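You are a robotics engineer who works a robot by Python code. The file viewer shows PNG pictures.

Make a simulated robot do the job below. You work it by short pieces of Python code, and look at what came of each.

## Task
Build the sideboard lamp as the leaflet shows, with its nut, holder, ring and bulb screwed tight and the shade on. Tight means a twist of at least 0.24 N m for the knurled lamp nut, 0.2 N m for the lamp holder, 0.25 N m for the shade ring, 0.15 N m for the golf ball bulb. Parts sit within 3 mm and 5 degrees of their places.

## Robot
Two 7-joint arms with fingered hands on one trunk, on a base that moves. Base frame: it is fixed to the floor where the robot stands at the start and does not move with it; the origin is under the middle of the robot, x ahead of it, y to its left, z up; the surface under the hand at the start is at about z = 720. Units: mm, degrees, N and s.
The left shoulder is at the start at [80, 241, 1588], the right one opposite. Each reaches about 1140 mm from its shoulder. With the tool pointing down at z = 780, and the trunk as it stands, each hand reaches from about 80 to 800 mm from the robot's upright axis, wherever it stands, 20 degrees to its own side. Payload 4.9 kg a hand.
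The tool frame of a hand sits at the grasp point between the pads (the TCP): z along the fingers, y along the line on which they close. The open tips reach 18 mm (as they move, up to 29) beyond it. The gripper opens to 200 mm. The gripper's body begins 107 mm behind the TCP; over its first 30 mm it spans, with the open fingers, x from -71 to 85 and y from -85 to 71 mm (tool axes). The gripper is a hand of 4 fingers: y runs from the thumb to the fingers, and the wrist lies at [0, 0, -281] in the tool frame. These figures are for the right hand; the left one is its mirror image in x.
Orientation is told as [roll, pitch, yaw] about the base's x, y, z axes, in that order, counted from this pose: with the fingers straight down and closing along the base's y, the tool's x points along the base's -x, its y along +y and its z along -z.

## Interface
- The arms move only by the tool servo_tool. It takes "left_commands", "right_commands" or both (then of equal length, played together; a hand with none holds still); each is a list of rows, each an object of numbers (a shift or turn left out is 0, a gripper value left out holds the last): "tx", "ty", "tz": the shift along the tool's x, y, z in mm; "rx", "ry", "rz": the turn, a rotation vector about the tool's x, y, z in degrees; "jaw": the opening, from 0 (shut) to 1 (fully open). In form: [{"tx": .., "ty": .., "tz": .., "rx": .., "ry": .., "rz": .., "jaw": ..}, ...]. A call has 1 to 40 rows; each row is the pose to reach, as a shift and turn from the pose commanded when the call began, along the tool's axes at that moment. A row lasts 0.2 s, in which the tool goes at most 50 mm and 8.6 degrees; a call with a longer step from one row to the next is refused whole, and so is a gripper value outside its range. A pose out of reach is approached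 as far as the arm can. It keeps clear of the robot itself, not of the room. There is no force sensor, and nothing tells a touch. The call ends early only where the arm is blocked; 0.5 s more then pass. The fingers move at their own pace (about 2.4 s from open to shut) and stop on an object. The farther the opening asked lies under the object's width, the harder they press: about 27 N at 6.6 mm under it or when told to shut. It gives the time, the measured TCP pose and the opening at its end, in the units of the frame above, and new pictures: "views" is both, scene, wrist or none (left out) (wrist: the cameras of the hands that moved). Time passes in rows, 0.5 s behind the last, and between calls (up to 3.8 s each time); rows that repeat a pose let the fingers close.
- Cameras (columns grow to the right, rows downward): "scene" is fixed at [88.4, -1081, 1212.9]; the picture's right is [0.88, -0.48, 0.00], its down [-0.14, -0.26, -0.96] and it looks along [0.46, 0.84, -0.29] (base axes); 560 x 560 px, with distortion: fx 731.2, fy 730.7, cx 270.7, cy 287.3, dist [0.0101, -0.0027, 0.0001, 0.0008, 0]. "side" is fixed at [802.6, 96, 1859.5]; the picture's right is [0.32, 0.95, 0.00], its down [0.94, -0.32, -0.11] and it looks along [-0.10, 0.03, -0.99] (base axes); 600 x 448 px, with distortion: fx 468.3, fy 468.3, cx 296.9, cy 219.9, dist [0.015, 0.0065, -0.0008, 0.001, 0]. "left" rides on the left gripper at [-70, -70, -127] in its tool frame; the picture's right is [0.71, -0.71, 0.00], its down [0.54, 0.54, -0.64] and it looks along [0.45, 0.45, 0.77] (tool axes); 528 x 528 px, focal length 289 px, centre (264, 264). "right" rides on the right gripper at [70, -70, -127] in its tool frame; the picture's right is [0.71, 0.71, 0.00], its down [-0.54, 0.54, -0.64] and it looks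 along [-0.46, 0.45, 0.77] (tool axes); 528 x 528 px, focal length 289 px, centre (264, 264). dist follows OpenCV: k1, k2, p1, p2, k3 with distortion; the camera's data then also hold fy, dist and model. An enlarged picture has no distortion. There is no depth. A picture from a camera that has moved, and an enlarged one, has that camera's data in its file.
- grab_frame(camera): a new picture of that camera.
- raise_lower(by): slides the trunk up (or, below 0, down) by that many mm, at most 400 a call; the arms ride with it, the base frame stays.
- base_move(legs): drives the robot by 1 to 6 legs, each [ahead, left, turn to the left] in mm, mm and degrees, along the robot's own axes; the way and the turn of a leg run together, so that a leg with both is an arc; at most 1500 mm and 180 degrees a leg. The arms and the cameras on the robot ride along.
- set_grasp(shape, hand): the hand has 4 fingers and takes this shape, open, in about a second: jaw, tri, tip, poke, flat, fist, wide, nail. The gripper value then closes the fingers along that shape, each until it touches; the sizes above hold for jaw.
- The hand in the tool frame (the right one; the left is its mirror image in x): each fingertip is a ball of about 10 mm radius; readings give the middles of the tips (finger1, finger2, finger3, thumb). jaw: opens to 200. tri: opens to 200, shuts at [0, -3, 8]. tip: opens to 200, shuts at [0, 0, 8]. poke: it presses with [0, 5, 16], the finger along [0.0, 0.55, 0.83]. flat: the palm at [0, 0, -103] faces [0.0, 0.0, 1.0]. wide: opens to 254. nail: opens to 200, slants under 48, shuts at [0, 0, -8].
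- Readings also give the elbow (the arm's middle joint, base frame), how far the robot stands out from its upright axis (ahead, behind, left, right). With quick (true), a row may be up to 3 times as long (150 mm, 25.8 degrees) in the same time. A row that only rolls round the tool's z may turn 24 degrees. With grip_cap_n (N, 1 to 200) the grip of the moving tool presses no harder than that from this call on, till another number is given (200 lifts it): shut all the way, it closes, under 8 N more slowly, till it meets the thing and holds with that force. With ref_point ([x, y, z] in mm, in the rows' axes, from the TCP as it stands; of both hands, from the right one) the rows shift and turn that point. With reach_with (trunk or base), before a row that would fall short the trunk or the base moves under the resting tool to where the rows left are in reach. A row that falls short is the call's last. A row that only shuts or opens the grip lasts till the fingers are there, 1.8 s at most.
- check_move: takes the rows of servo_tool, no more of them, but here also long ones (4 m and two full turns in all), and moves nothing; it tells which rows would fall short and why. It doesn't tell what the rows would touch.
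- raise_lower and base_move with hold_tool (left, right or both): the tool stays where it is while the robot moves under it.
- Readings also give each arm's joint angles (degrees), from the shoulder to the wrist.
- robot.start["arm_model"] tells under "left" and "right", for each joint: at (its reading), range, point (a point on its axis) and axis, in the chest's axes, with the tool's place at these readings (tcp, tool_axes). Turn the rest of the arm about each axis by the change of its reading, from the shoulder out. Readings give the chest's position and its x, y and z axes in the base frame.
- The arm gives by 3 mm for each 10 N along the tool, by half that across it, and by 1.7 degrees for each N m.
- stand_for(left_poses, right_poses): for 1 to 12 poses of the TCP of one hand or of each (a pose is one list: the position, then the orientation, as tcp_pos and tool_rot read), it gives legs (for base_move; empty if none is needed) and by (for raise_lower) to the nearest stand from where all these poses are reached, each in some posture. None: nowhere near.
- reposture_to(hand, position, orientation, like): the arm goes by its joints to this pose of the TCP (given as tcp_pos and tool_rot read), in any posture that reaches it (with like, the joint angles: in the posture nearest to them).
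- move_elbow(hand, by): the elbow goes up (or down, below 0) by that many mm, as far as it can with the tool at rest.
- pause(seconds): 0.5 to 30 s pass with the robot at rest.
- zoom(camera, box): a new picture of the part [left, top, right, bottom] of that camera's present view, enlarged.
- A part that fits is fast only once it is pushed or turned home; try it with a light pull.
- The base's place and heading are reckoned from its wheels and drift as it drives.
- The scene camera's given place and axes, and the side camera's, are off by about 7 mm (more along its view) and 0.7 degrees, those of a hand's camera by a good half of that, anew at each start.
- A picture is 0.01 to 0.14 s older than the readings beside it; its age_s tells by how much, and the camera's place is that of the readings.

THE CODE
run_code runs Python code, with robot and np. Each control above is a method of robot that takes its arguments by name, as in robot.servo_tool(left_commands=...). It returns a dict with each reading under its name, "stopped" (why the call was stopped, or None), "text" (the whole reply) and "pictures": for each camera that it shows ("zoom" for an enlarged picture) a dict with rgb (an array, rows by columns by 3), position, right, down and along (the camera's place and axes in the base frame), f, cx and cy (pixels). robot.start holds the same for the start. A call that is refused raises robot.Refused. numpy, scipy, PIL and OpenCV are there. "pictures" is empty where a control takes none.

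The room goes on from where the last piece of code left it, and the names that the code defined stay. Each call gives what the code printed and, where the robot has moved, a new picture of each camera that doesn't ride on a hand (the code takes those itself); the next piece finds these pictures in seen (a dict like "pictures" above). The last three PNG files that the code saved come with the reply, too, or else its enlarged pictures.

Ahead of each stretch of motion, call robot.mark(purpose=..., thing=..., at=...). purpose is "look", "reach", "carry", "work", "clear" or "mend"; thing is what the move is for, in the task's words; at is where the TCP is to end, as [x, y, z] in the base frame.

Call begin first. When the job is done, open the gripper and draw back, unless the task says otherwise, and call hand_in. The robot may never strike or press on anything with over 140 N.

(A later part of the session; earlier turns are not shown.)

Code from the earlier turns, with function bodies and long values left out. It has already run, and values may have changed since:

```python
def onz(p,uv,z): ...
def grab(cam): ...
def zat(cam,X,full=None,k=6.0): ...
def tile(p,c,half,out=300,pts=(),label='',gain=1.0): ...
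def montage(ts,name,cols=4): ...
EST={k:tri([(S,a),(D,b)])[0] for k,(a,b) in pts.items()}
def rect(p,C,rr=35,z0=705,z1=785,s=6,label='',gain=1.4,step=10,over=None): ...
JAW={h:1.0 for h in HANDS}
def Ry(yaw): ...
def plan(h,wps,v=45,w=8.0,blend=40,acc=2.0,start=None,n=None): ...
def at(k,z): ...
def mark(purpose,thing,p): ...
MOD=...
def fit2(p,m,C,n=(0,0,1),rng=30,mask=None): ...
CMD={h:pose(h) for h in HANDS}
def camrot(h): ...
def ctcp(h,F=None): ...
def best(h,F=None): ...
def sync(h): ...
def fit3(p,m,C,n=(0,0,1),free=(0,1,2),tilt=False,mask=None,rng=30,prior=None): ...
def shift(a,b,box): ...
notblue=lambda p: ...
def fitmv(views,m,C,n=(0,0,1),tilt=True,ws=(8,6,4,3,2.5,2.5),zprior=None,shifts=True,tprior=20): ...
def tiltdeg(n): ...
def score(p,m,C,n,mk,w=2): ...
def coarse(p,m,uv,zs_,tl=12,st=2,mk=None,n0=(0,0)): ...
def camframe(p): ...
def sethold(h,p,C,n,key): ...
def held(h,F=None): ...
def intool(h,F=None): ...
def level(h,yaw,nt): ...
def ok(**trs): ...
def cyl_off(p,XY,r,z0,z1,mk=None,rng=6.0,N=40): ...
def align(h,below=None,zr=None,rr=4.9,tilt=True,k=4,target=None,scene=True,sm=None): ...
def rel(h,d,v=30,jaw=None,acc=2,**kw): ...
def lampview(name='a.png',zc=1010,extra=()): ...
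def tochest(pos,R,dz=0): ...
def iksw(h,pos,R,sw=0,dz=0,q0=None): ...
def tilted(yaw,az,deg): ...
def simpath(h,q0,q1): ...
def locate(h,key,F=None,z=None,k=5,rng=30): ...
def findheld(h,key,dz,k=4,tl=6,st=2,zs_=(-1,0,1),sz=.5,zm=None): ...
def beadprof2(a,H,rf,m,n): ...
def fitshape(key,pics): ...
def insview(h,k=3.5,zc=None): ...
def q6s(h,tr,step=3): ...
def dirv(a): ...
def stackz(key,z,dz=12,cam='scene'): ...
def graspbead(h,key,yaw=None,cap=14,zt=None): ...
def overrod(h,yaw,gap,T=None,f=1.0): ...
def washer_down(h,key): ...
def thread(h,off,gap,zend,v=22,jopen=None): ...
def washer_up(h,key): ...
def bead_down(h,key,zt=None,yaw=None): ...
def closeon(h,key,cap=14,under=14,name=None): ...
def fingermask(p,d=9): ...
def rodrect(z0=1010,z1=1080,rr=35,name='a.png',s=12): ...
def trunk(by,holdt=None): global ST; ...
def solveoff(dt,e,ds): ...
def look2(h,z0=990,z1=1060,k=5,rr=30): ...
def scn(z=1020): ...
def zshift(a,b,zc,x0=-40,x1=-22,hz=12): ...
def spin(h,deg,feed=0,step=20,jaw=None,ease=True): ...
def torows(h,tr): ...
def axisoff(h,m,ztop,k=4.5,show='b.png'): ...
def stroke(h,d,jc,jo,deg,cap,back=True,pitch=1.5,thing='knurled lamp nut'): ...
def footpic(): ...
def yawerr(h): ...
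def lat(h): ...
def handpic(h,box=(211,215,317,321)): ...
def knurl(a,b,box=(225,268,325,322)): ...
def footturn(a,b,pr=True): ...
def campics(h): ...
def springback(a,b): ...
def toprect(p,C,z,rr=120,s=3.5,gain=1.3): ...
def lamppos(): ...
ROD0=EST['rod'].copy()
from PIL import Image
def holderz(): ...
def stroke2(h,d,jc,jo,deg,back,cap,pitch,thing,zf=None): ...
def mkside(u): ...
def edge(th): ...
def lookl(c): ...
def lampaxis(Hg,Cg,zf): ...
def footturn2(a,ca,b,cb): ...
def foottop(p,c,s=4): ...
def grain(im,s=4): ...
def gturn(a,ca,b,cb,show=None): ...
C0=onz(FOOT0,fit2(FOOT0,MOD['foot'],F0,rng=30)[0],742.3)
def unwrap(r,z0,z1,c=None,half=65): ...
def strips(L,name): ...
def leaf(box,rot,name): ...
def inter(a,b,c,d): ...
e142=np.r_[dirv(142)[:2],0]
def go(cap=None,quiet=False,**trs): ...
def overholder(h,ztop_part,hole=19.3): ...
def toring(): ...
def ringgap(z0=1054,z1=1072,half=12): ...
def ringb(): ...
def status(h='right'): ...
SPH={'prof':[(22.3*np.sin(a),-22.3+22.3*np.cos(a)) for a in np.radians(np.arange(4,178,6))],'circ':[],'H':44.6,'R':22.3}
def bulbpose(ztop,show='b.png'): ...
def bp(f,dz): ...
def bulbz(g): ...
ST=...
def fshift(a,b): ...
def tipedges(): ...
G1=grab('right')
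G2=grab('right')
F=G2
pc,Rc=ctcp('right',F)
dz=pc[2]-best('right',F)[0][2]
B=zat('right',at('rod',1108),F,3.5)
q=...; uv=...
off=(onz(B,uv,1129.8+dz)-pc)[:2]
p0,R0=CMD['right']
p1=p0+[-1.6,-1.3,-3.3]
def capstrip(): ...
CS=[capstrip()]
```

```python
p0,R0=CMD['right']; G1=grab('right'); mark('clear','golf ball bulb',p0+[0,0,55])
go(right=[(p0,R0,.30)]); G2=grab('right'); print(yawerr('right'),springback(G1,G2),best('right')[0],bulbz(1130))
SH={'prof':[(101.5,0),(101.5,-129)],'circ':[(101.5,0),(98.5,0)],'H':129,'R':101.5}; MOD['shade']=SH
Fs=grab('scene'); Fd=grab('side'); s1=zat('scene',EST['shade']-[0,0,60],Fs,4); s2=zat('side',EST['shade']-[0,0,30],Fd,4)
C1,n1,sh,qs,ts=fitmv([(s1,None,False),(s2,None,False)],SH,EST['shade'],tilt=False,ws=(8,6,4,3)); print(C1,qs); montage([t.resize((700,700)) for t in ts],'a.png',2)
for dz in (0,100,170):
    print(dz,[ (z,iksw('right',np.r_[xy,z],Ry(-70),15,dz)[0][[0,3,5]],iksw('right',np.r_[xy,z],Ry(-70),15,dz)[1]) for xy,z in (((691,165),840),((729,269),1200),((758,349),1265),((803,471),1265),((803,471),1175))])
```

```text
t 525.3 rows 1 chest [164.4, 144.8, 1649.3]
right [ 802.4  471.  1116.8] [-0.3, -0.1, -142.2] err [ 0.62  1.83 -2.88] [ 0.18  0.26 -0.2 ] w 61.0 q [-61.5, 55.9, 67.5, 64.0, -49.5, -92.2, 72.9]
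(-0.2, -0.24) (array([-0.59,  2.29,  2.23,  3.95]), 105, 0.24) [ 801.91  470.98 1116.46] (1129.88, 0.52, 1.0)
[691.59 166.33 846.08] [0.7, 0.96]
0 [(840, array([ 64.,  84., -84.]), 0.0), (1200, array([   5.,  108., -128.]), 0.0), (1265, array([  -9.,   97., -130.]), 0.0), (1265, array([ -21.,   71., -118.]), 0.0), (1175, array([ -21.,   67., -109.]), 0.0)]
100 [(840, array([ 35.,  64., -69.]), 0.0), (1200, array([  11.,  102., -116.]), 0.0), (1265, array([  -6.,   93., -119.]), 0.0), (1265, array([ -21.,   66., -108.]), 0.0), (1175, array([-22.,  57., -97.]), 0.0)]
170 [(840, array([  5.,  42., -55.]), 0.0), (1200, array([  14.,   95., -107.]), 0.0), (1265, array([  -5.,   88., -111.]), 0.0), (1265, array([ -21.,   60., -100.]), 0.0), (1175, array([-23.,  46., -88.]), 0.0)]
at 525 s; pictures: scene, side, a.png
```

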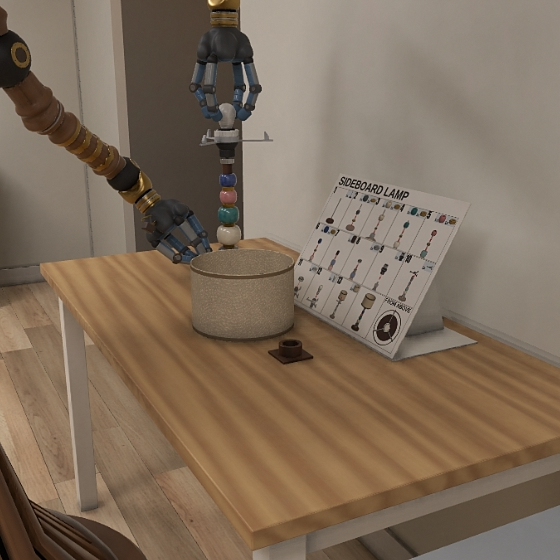

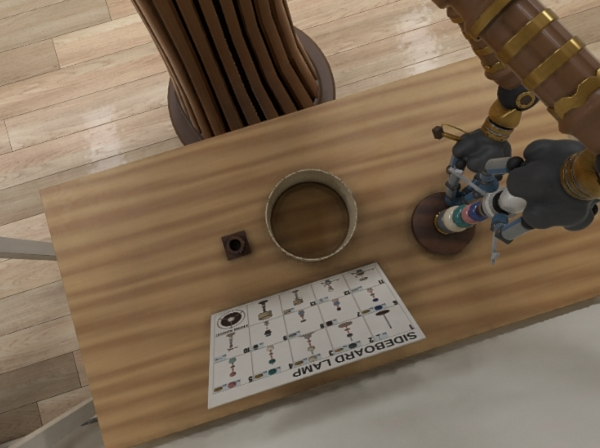

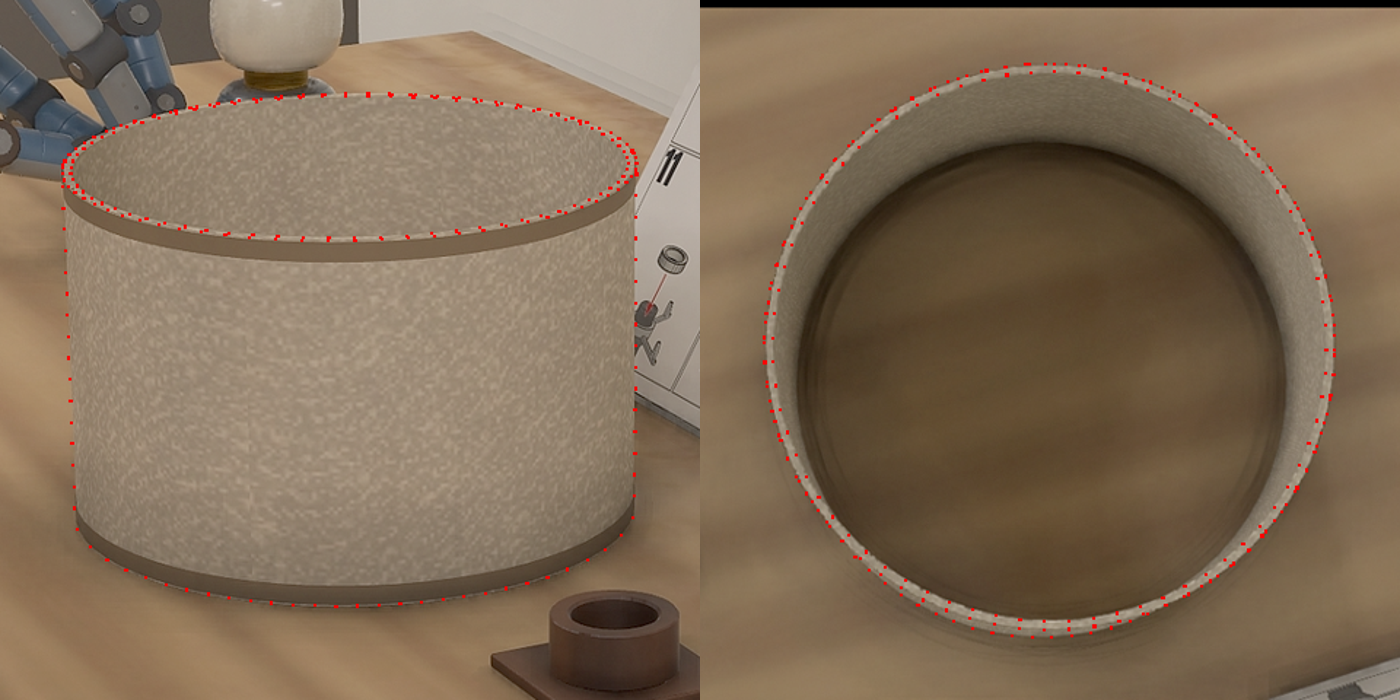

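```python
EST['shade']=np.array([691.5,166,846.]); c=at('rod',0)
p0,R0=CMD['right']; ps_=np.r_[EST['shade'][:2]-[-1,2],925]
tr=plan('right',[dict(p=p0+[0,0,52],jaw=.36,blend=12,v=26),dict(p=p0+[-25,-85,50],R=tilted(-138,45,9),jaw=.5,blend=30),dict(p=[738,270,1085],R=tilted(-128,35,11),jaw=.75,blend=70),dict(p=ps_+[4,12,50],R=tilted(-118,20,3),jaw=.97,blend=35),dict(p=ps_,yaw=-116,jaw=1,v=30)],v=42)
pl,Rl=CMD['left']
tl=plan('left',[dict(p=pl+[-4,3,22],blend=10,v=16),dict(p=c+150*e142+[0,0,850],blend=40),dict(p=c+250*e142+[0,0,890],R=tilted(-83,-38,25),jaw=.3)],v=38)
for t in tr: print(t[0],round(t[2],2))
q6s('right',tr,1)
if ok(right=tr,left=tl):
    mark('reach','shade',ps_); go(right=tr,left=tl)
    ST=robot.set_grasp(shape='wide',hand='right'); JAW['right']=1.0; print(ST['right_fingertips'],ST['right_grip_width'],ST['time_s'])
    s1=zat('scene',EST['shade']+[0,0,80],None,2.6); rect(s1,EST['shade'],170,780,1090,3.4,'',1.4,step=10).save('a.png'); Image.fromarray(grab('right')['rgb']).save('b.png')
```

```text
[ 801.78  469.17 1125.95] 0.31
[ 801.78  469.17 1144.74] 0.33
[ 800.64  465.31 1169.46] 0.36
[ 789.23  426.5  1170.68] 0.43
[ 777.5   387.41 1166.16] 0.5
[ 766.24  353.13 1146.66] 0.57
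[ 755.38  321.19 1122.95] 0.64
[ 744.4   290.23 1098.04] 0.71
[ 733.24  261.03 1071.15] 0.77
[ 721.95  233.73 1042.39] 0.84
[ 710.58  207.9  1012.33] 0.9
[699.86 183.4  981.01] 0.96
[694.77 170.78 953.02] 0.98
[693.06 165.68 932.01] 1.0
[692.5 164.  925. ] 1.0
right q6 [-105, -107, -110, -112, -112, -111, -110, -107, -105, -104, -103, -101, -99, -97, -97, -97]
t 529.5 rows 15 chest [163.3, 143.3, 1648.5]
right [693.2 166.7 921.5] [-0.1, -0.2, -116.1] err [ 0.7  2.7 -3.5] [-0.14  0.18 -0.1 ] w 199.2 q [-96.0, 20.6, 100.7, 96.5, -20.2, -92.4, 35.3]
left [607.2 625.5 886.6] [18.5, -17.2, -85.6] err [ 1.2   0.68 -3.4 ] [ 0.21 -0.23  0.29] w 60.2 q [5.7, 0.1, 20.8, 87.7, 24.7, -83.3, -36.7]
[[137.9, -0.3, -7.9], [0.1, 137.8, -7.7], [-137.8, -0.4, -8.4], [-0.3, -137.8, -11.6]] 250.5 530.4
at 530 s; pictures: scene, side, a.png, b.png
```

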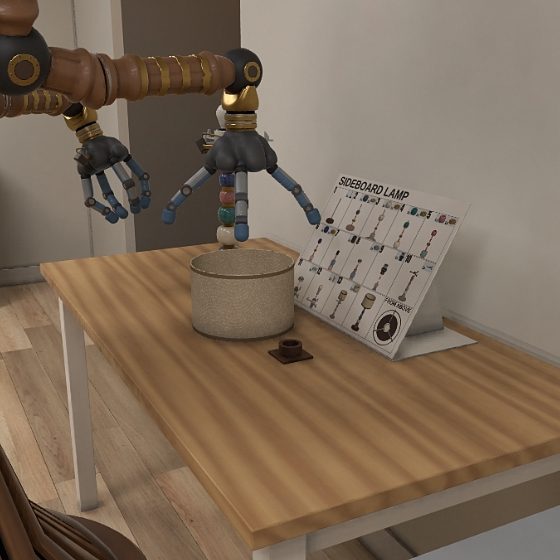

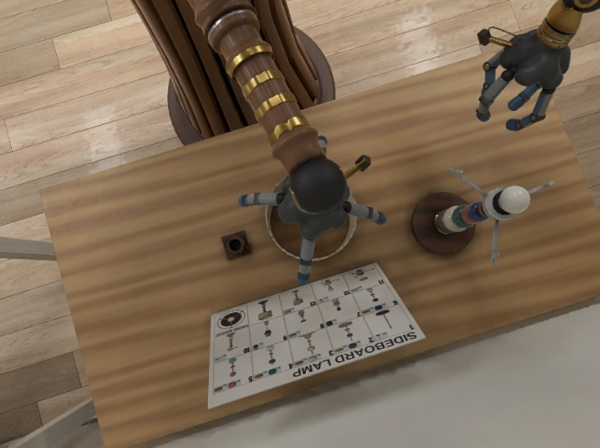

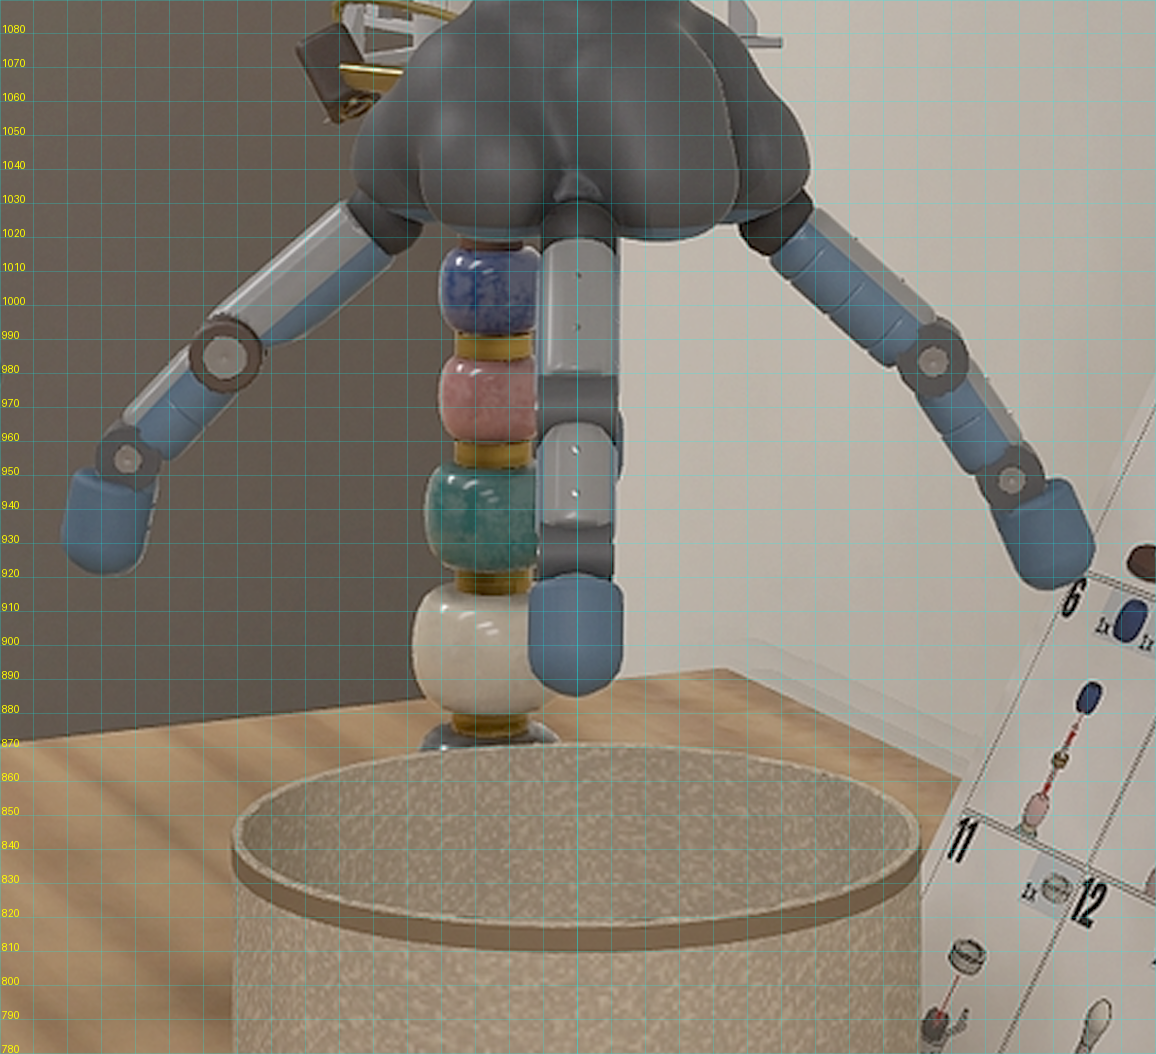

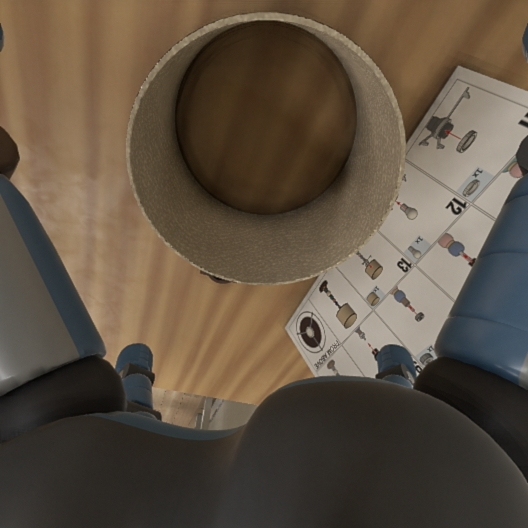

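```python
F=grab('right'); B=zat('right',EST['shade']-[0,0,30],F,1.6); uv,u,q,d=fit2(B,SH,EST['shade'],rng=20,mask=fingermask(B)); X=onz(B,uv,846); dxy=(X-ctcp('right',F)[0])[:2]; print(X,dxy,q)
p0,R0=CMD['right']; p1=np.r_[p0[:2]+dxy,868]
tr=plan('right',[dict(p=p1,jaw=.855)],v=22)
if ok(right=tr):
    mark('reach','shade',p1-[0,0,35]); go(right=tr); print(ST['right_fingertips'],best('right')[0])
    s1=zat('scene',EST['shade']+[0,0,40],None,3.2); rect(s1,EST['shade'],140,800,990,4.5,'',1.4,step=10).save('a.png')
```

```text
[690.59 164.68 846.  ] [-1.63 -0.72] 0.9319878617026904
t 531.9 rows 5 chest [163.4, 143.4, 1648.5]
right [690.2 165.4 865.5] [-0.1, -0.2, -116.1] err [-0.67  2.12 -2.5 ] [-0.14  0.18 -0.1 ] w 221.4 q [-94.8, 19.6, 101.1, 88.5, -19.3, -85.0, 36.5]
[[114.6, 0.2, 4.1], [0.1, 116.4, 4.2], [-116.1, -0.2, 3.5], [0.2, -118.1, 2.9]] [690.33 165.72 865.73]
at 532 s; pictures: scene, side, a.png
```

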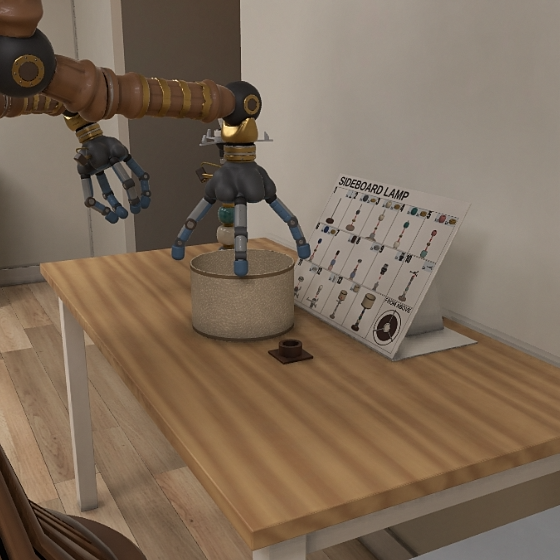

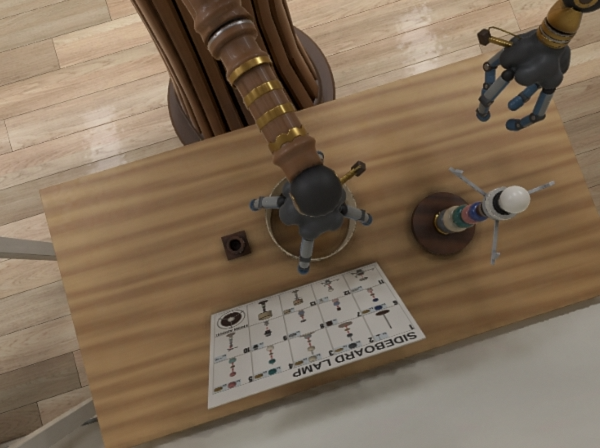

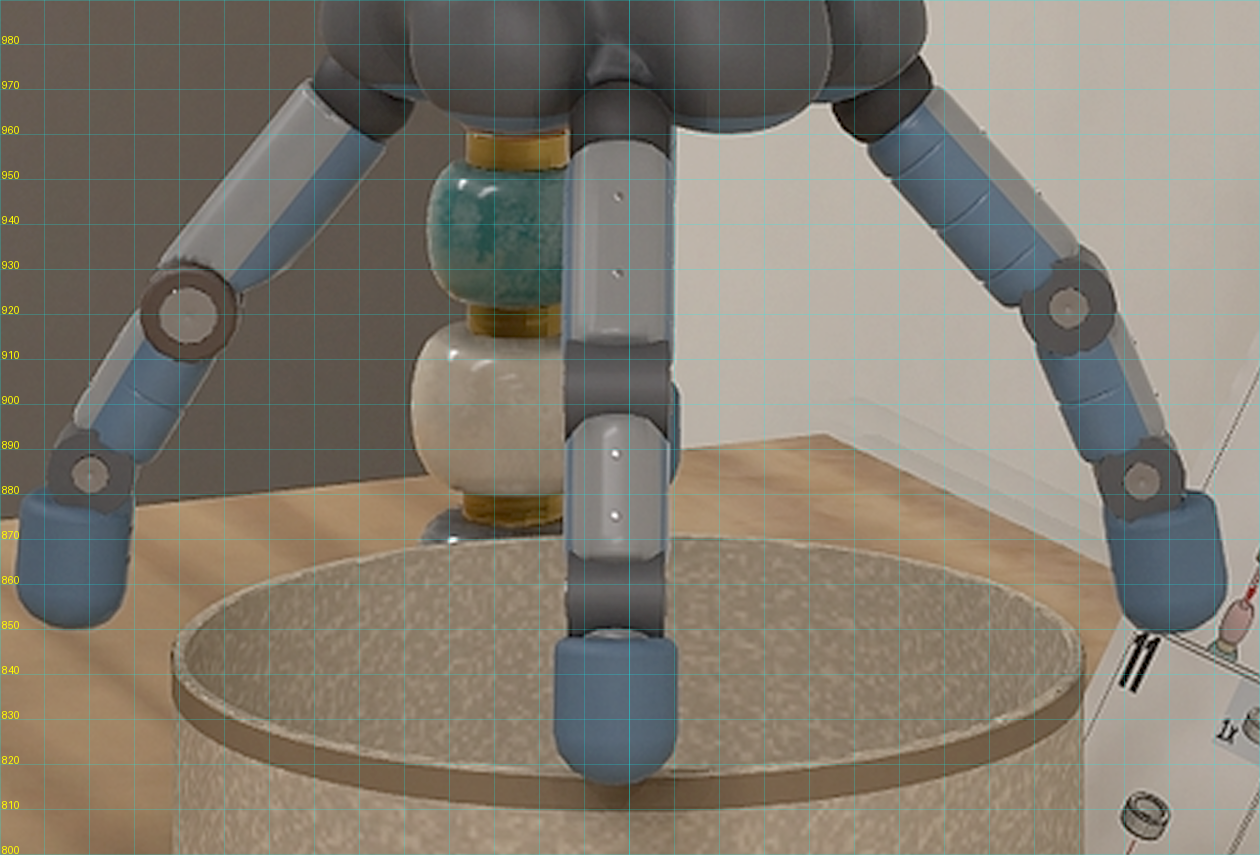

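```python
p0,R0=CMD['right']; p1=p0+[1.1,-.5,-27]
mark('reach','shade',p1); go(right=plan('right',[dict(p=p1,jaw=.85)],v=12,acc=1.5))
go(cap=18,right=[(p1,R0,.72)]*2); print(ST['right_fingertips'],best('right')[0])
s1=zat('scene',EST['shade']+[0,0,10],None,3.2); rect(s1,EST['shade'],140,780,930,4.5,'',1.4,step=10).save('a.png')
mark('carry','shade',p1+[0,0,20]); go(right=[(p1+[0,0,z_],R0,.72) for z_ in (3,9,16,20)]); print(ST['right_fingertips'],best('right')[0])
s1=zat('scene',EST['shade']+[0,0,-30],None,3.2); rect(s1,EST['shade'],140,680,930,4,'',1.4,step=10).save('b.png')
```

```text
t 533.1 rows 4 chest [163.5, 143.3, 1648.5]
right [691.1 166.4 838.5] [-0.2, -0.2, -116.1] err [-0.87  3.62 -2.5 ] [-0.09  0.27 -0.1 ] w 215.4 q [-92.3, 19.1, 99.4, 83.8, -19.1, -81.2, 37.1]
t 534.5 rows 2 chest [163.4, 143.4, 1648.5]
right [691.2 166.3 838.9] [-0.1, -0.1, -116.1] err [-0.77  3.52 -2.1 ] [-0.05  0.13 -0.1 ] w 194.6 q [-92.6, 19.0, 99.6, 83.9, -19.0, -81.1, 37.1]
[[106.0, 0.0, 7.4], [-0.9, 105.6, 8.0], [-108.9, -1.0, 7.1], [-0.2, -109.0, 6.9]] [690.97 165.43 839.15]
t 535.8 rows 4 chest [163.7, 143.4, 1648.5]
right [691.5 164.6 858.4] [-0.1, -0.1, -116.2] err [-0.47  1.82 -2.6 ] [-0.05  0.13 -0.2 ] w 194.5 q [-94.2, 19.4, 100.8, 87.3, -19.2, -83.9, 36.5]
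[[105.8, -1.1, 8.1], [-0.9, 105.6, 8.0], [-108.9, -1.0, 7.1], [-0.2, -109.0, 6.9]] [691.95 164.67 858.35]
at 536 s; pictures: scene, side, a.png, b.png
```

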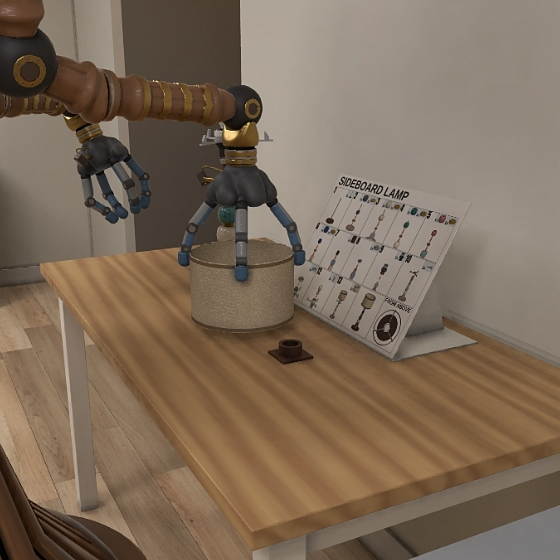

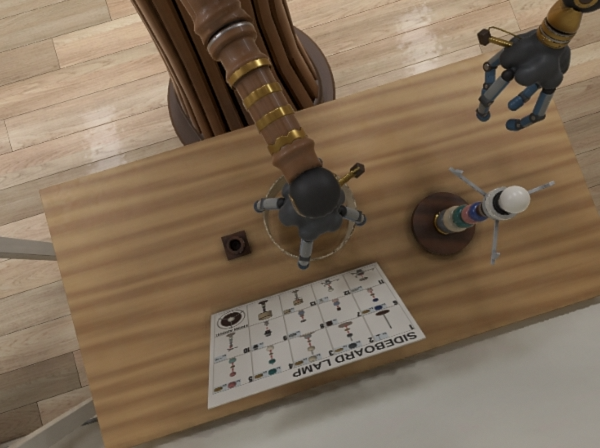

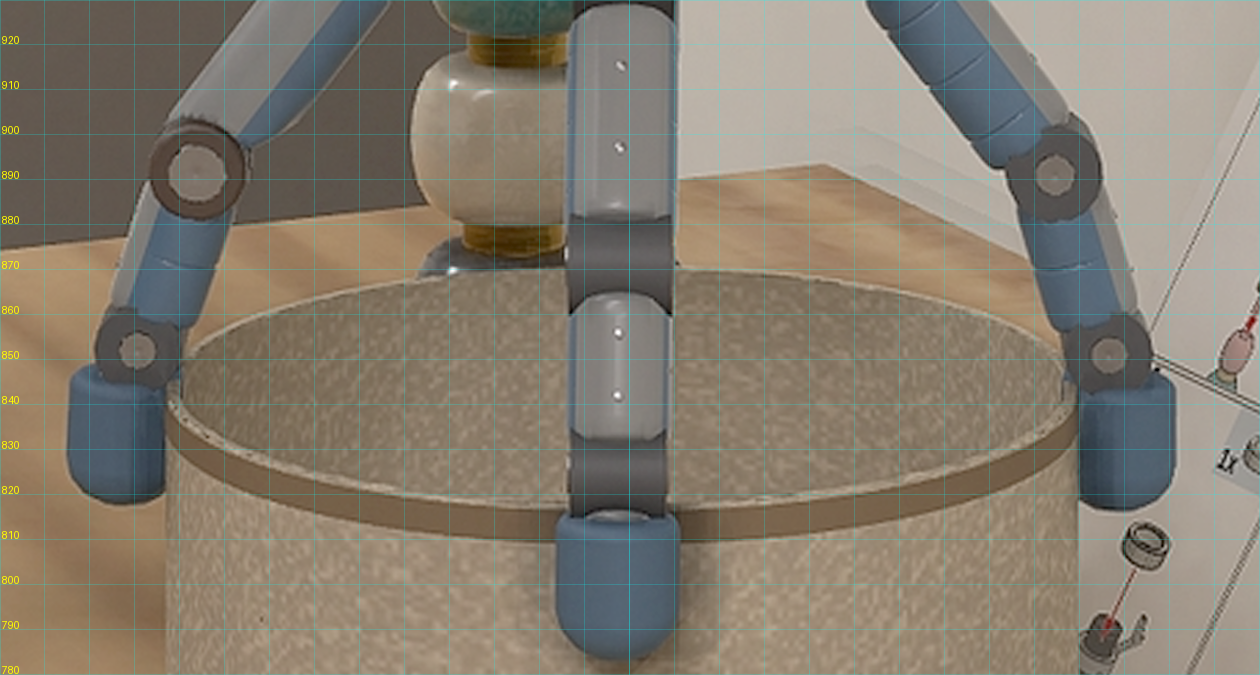

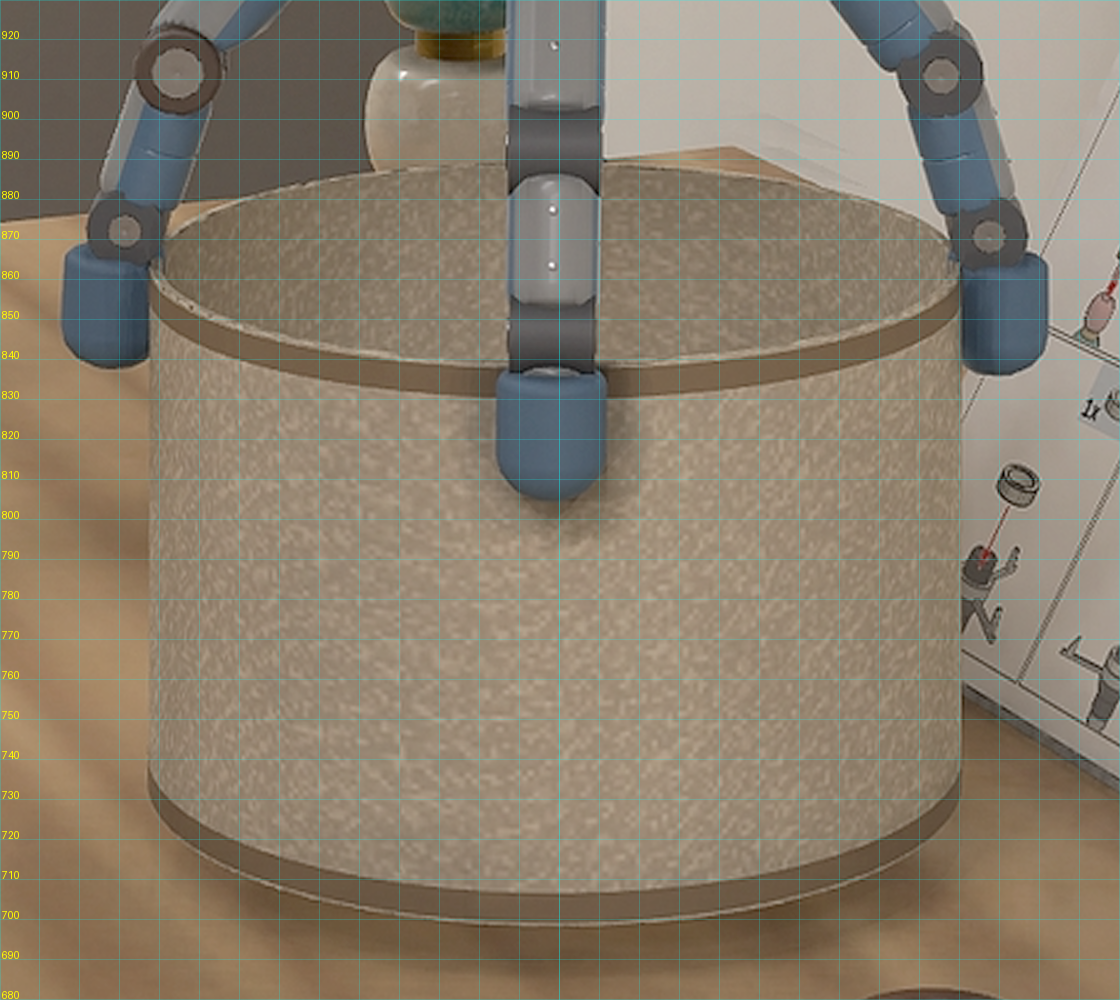

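```python
p0,R0=CMD['right']; mark('carry','shade',p0+[0,0,168]); trunk(168)
F=grab('right'); p,R=ctcp('right',F); C=p+[0,0,7]; B=zat('right',C-[0,0,60],F,1.0); s1=zat('scene',C-[0,0,60],None,3.5)
C1,n1,sh,qs,ts=fitmv([(B,fingermask(B),False),(s1,fingermask(s1,5),True)],SH,C,ws=(10,8,6,4,3),zprior=(C[2],.7)); print(C1-p,tiltdeg(n1),sh,qs); montage([t.resize((700,700)) for t in ts],'a.png',2)
sethold('right',B,C1,n1,'shade'); print(intool('right',F))
fp=footpic(); Cf=onz(fp,fit2(fp,MOD['foot'],EST['foot'],rng=30)[0],742.3); print('foot',Cf-C0+ROD0*[1,1,0])
p0,R0=CMD['right']; c=at('rod',0); Rg=Ry(-116)
tr=plan('right',[dict(p=[712,222,1160],R=tilted(-116,50,5),blend=50),dict(p=[752,335,1270],R=tilted(-116,55,7),blend=45),dict(p=c+[0,0,1276],R=Rg,blend=22,v=36),dict(p=c+[0,0,1212],v=22)],v=38,acc=3)
def clearance(tr):
    an=np.radians(np.arange(0,360,5)); ring=np.c_[100*np.cos(an),100*np.sin(an),np.full(len(an),122.)]; out=[]
    for p,R,j in tr:
        X=p+ring@R.T; r=np.linalg.norm(X[:,:2]-c[:2],axis=1); cb=(X[r<36,2]-1130).min() if (r<36).any() else 999; cs=(X[r<120,2]-1067).min() if (r<120).any() else 999; out.append((int(cb),int(cs)))
    return out
print(clearance(tr)); q6s('right',tr,1); print(ok(right=tr))
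```

```text
trunk None 538.3 [164.6, 143.3, 1812.6]
left [ 607.3  626.2 1055.8] [18.5, -17.1, -85.6] err [-0.18  0.15  0.51] [0.03 0.01 0.02] w 60.2 q [0.6, 0.0, 25.8, 88.2, 24.8, -83.5, -36.4]
right [ 692.3  164.5 1025.1] [-0.1, -0.2, -116.2] err [0.42 0.14 0.64] [ 0.02  0.05 -0.  ] w 195.0 q [-94.3, 19.5, 100.8, 87.7, -19.2, -84.2, 36.4]
[-2.25 -1.03  7.73] [-0.08 -0.31] [[ 0.    0.  ]
 [-0.91 -2.91]] [0.72, 0.8]
(array([-1.94, -1.56, -7.73]), array([-0.01,  0.  , -1.  ]))
foot [803.91 471.46   0.  ]
[(999, 999), (999, 999), (999, 999), (999, 999), (999, 999), (999, 999), (999, 18), (999, 42), (999, 65), (24, 79), (27, 82), (999, 82), (999, 83), (999, 76), (999, 54), (999, 37), (999, 26), (999, 23)]
right q6 [-89, -90, -93, -96, -99, -102, -105, -107, -108, -109, -109, -108, -106, -102, -99, -97, -95, -95, -95]
True
at 538 s; pictures: scene, side, a.png
```

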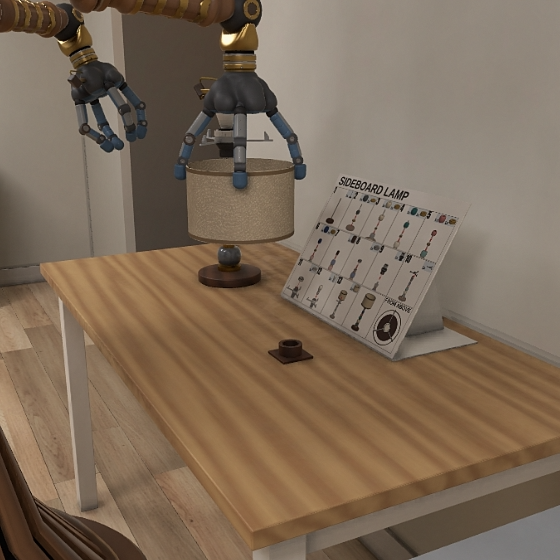

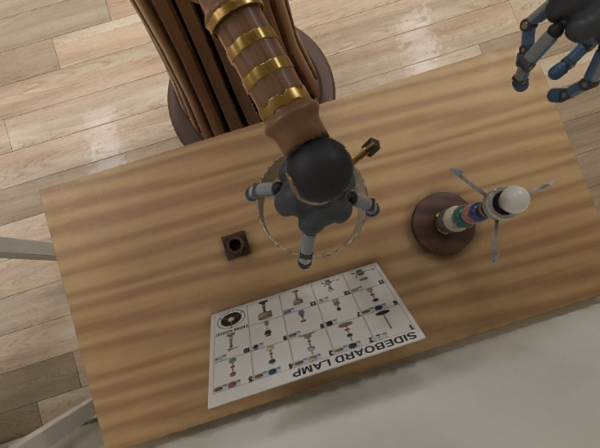

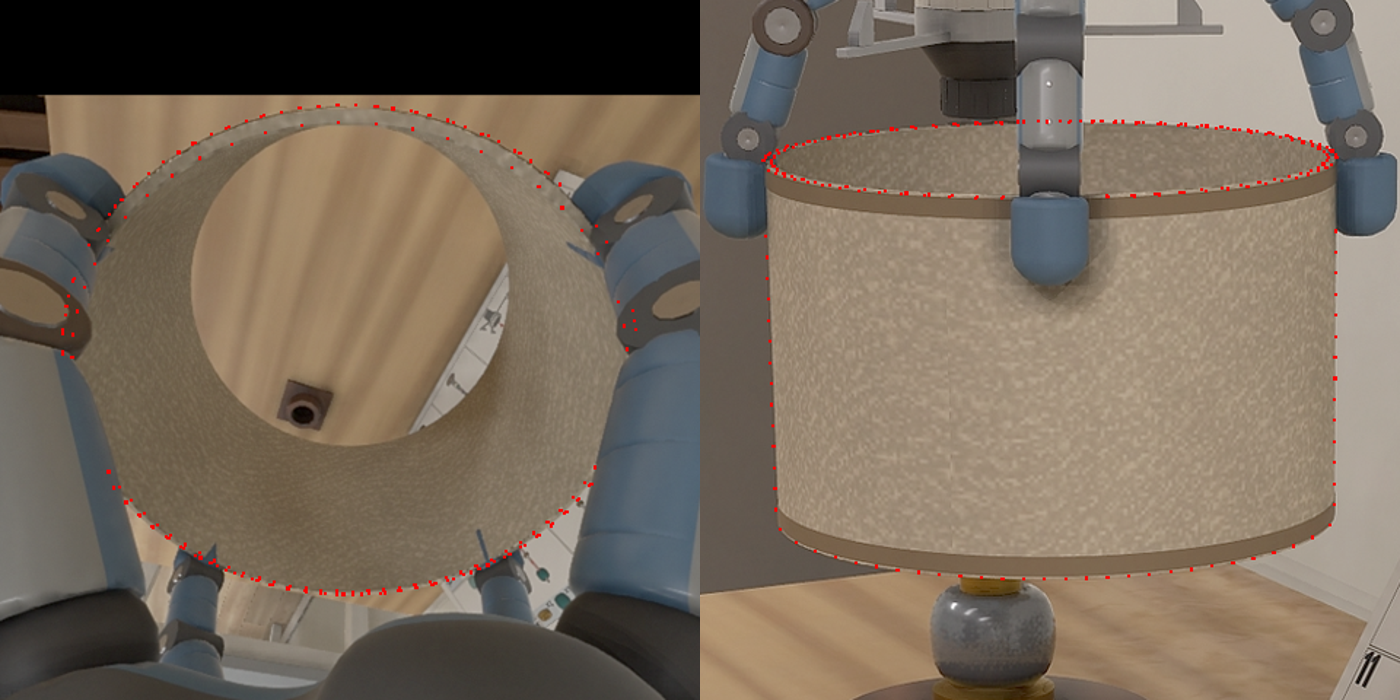

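```python
EST['rod'][:2]=[803.4,471.2]; c=at('rod',0); ce=c+[1.2,-.8,0]
tr=plan('right',[dict(p=[710,215,1172],R=tilted(-116,50,5),blend=50),dict(p=[750,330,1274],R=tilted(-116,55,7),blend=45),dict(p=ce+[0,0,1278],R=Rg,blend=22,v=36),dict(p=ce+[0,0,1200],v=22)],v=36,acc=3)
print(clearance(tr)); q6s('right',tr,1)
if ok(right=tr):
    mark('carry','shade',ce+[0,0,1171]); go(right=tr); print(ST['right_fingertips'],best('right')[0])
    s1=zat('scene',at('rod',1130),None,3.5); rect(s1,EST['rod'],140,1010,1240,4.4,'',1.4,step=10).save('a.png')
    Image.fromarray(grab('right')['rgb']).resize((900,900),Image.LANCZOS).save('b.png')
```

```text
[(999, 999), (999, 999), (999, 999), (999, 999), (999, 999), (999, 999), (999, 999), (999, 34), (999, 54), (999, 73), (29, 84), (30, 86), (999, 85), (999, 85), (999, 81), (999, 61), (999, 40), (999, 24), (999, 14), (999, 11)]
right q6 [-89, -90, -93, -96, -99, -102, -105, -107, -108, -110, -110, -110, -108, -106, -103, -100, -97, -95, -93, -93, -93]
t 542.7 rows 20 chest [165.9, 146.5, 1817.6]
right [ 805.3  470.7 1199.9] [0.0, 0.0, -116.2] err [ 0.7  0.3 -0.1] [ 0.   0.  -0.2] w 194.0 q [-56.8, 51.1, 63.2, 53.6, -44.1, -84.7, 52.2]
[[106.1, -2.3, 8.5], [-0.9, 105.6, 8.0], [-109.1, -1.6, 7.6], [0.2, -110.4, 6.9]] [ 805.12  470.77 1200.51]
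at 543 s; pictures: scene, side, a.png, b.png
```

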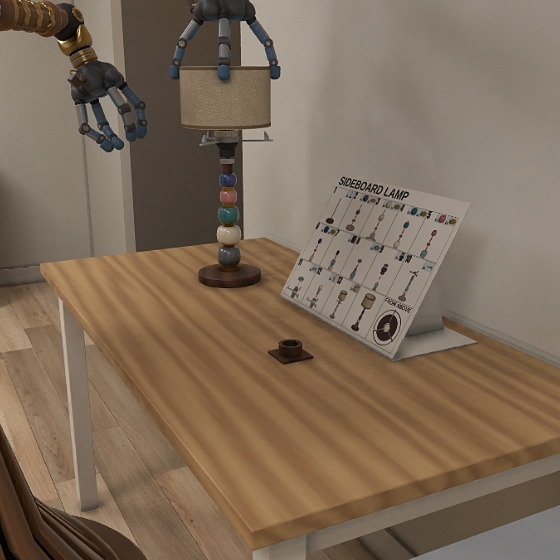

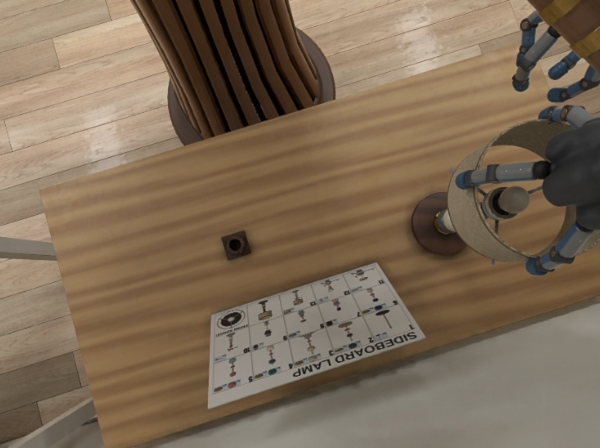

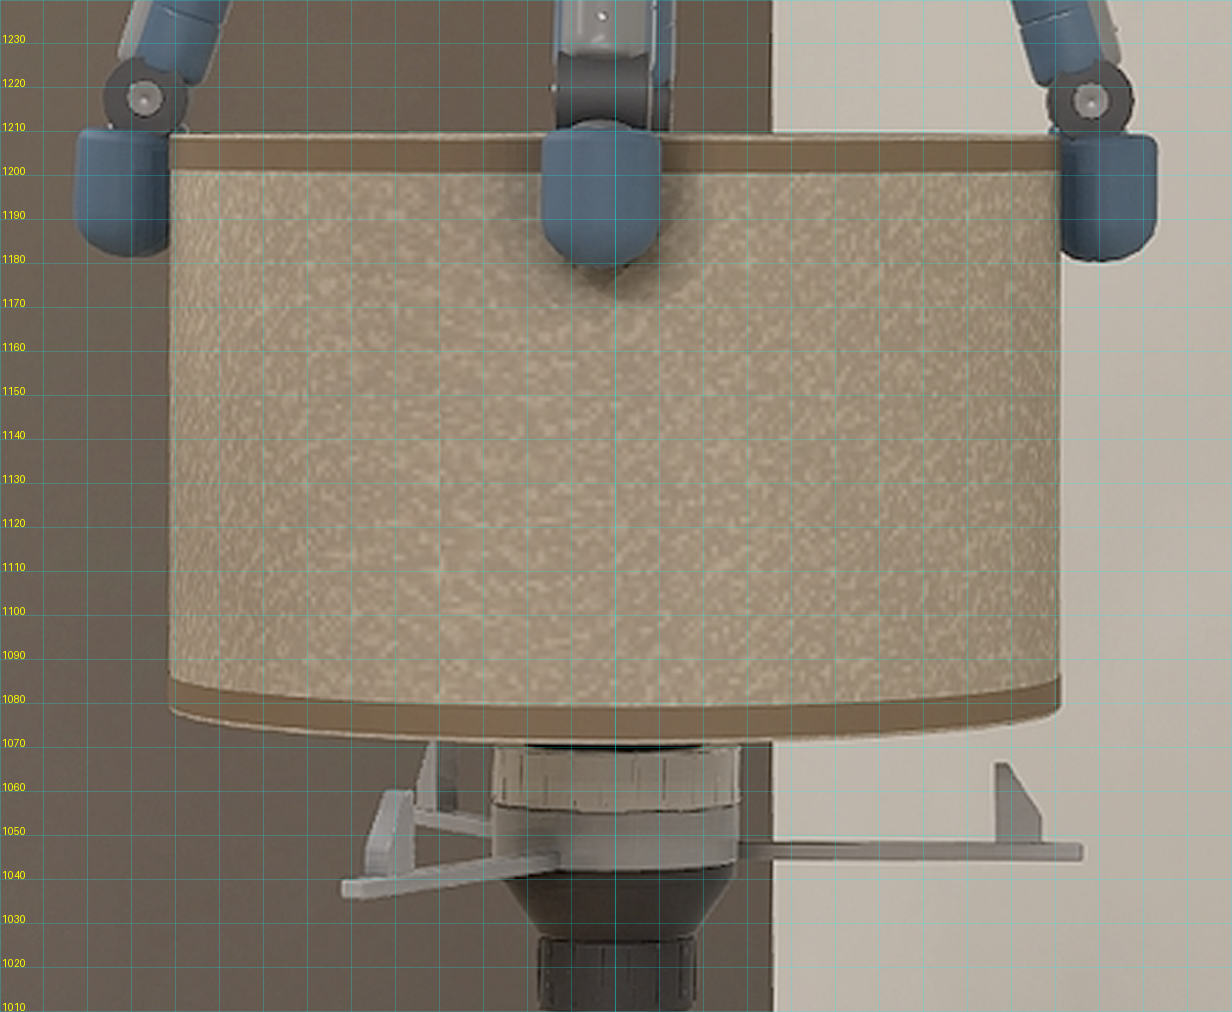

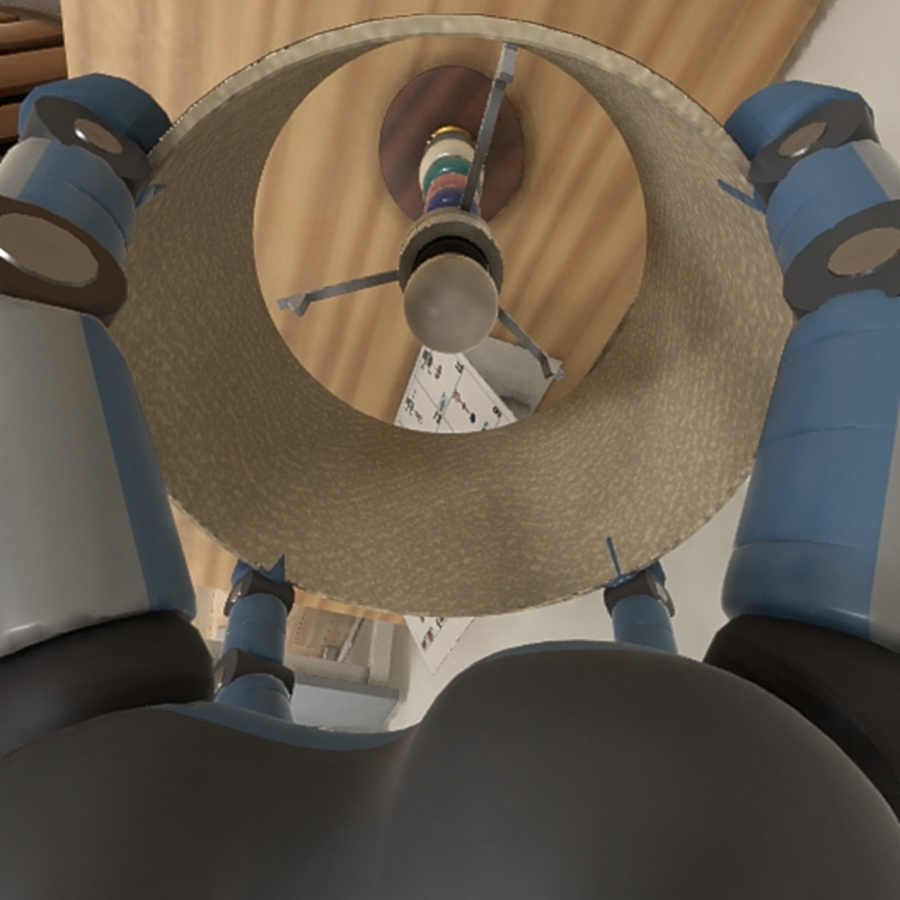

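```python
def shadeoff(zb):
    F=grab('right'); pc,Rc=ctcp('right',F); dz=pc[2]-best('right',F)[0][2]; B=zat('right',at('rod',zb),F,1.9)
    mi={'prof':None,'circ':[(98.5,0)],'H':1,'R':98.5}; uv,u,q,_=fit2(B,mi,at('rod',zb+dz),rng=25,mask=lambda u:u[:,1]>np.percentile(u[:,1],14)); S=onz(B,uv,zb+dz)
    B2=zat('right',at('rod',1090),F,6); uv,u2,q2,_=fit2(B2,SPH,at('rod',1129.9+dz),rng=40); Bu=onz(B2,uv,1129.9+dz)
    uv,u3,q3,_=fit2(B2,MOD['ring'],at('rod',1071.3+dz),rng=40,mask=lambda u:u[:,1]<np.percentile(u[:,1],45)); Rr=onz(B2,uv,1071.3+dz)
    montage([tile(B,(264,264),264,600,[(u,'red')],'',1.2),tile(B2,(264,264),264,600,[(u2,'red'),(u3,'lime')],'',1.2)],'b.png',2)
    print('shade',S,round(q,2),'bulb',Bu,round(q2,2),'ring',Rr,round(q3,2),'off',(S-Rr)[:2]); return (S-Rr)[:2]
off=shadeoff(1078.8)
```

```text
shade [ 801.79  470.96 1079.21] 0.83 bulb [ 802.66  471.15 1130.31] 0.93 ring [ 802.52  470.91 1071.71] 0.79 off [-0.73  0.06]
at 543 s; pictures: b.png
```

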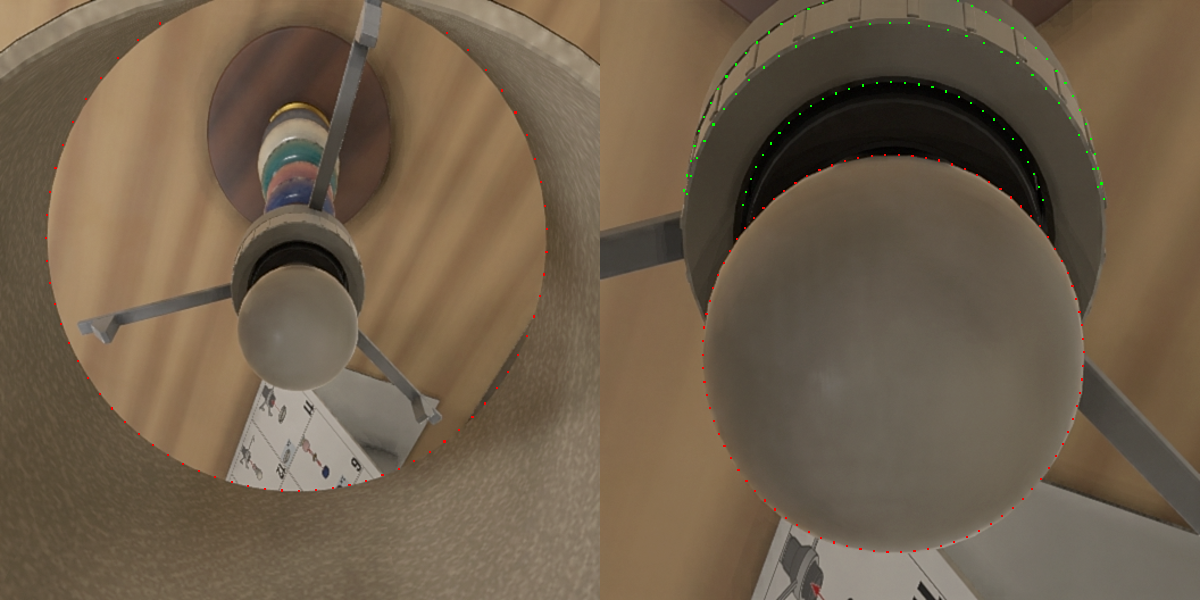

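```python
p0,R0=CMD['right']; j=JAW['right']
tr=[(p0+[.5,0,-z_],R0,j) for z_ in (4,11,18,23.5,27,29.3,30.6)]
mark('carry','shade',tr[-1][0]); go(right=tr); print(best('right')[0]-CMD['right'][0])
s1=zat('scene',at('rod',1100),None,3.5); rect(s1,EST['rod'],140,1010,1220,4.4,'',1.4,step=10).save('a.png'); off=shadeoff(1048.6)
```

```text
t 545.1 rows 7 chest [166.2, 146.5, 1817.6]
right [ 803.3  471.1 1171.5] [0.0, -0.1, -116.1] err [-1.8  0.7  2.1] [-0.09  0.04 -0.1 ] w 194.6 q [-54.8, 50.5, 62.6, 48.6, -43.9, -81.0, 53.9]
[-1.47  1.26  2.07]
shade [ 801.05  471.16 1048.58] 0.92 bulb [ 802.18  471.49 1129.88] 0.72 ring [ 801.66  472.2  1071.28] 0.52 off [-0.61 -1.04]
at 545 s; pictures: scene, side, a.png, b.png
```

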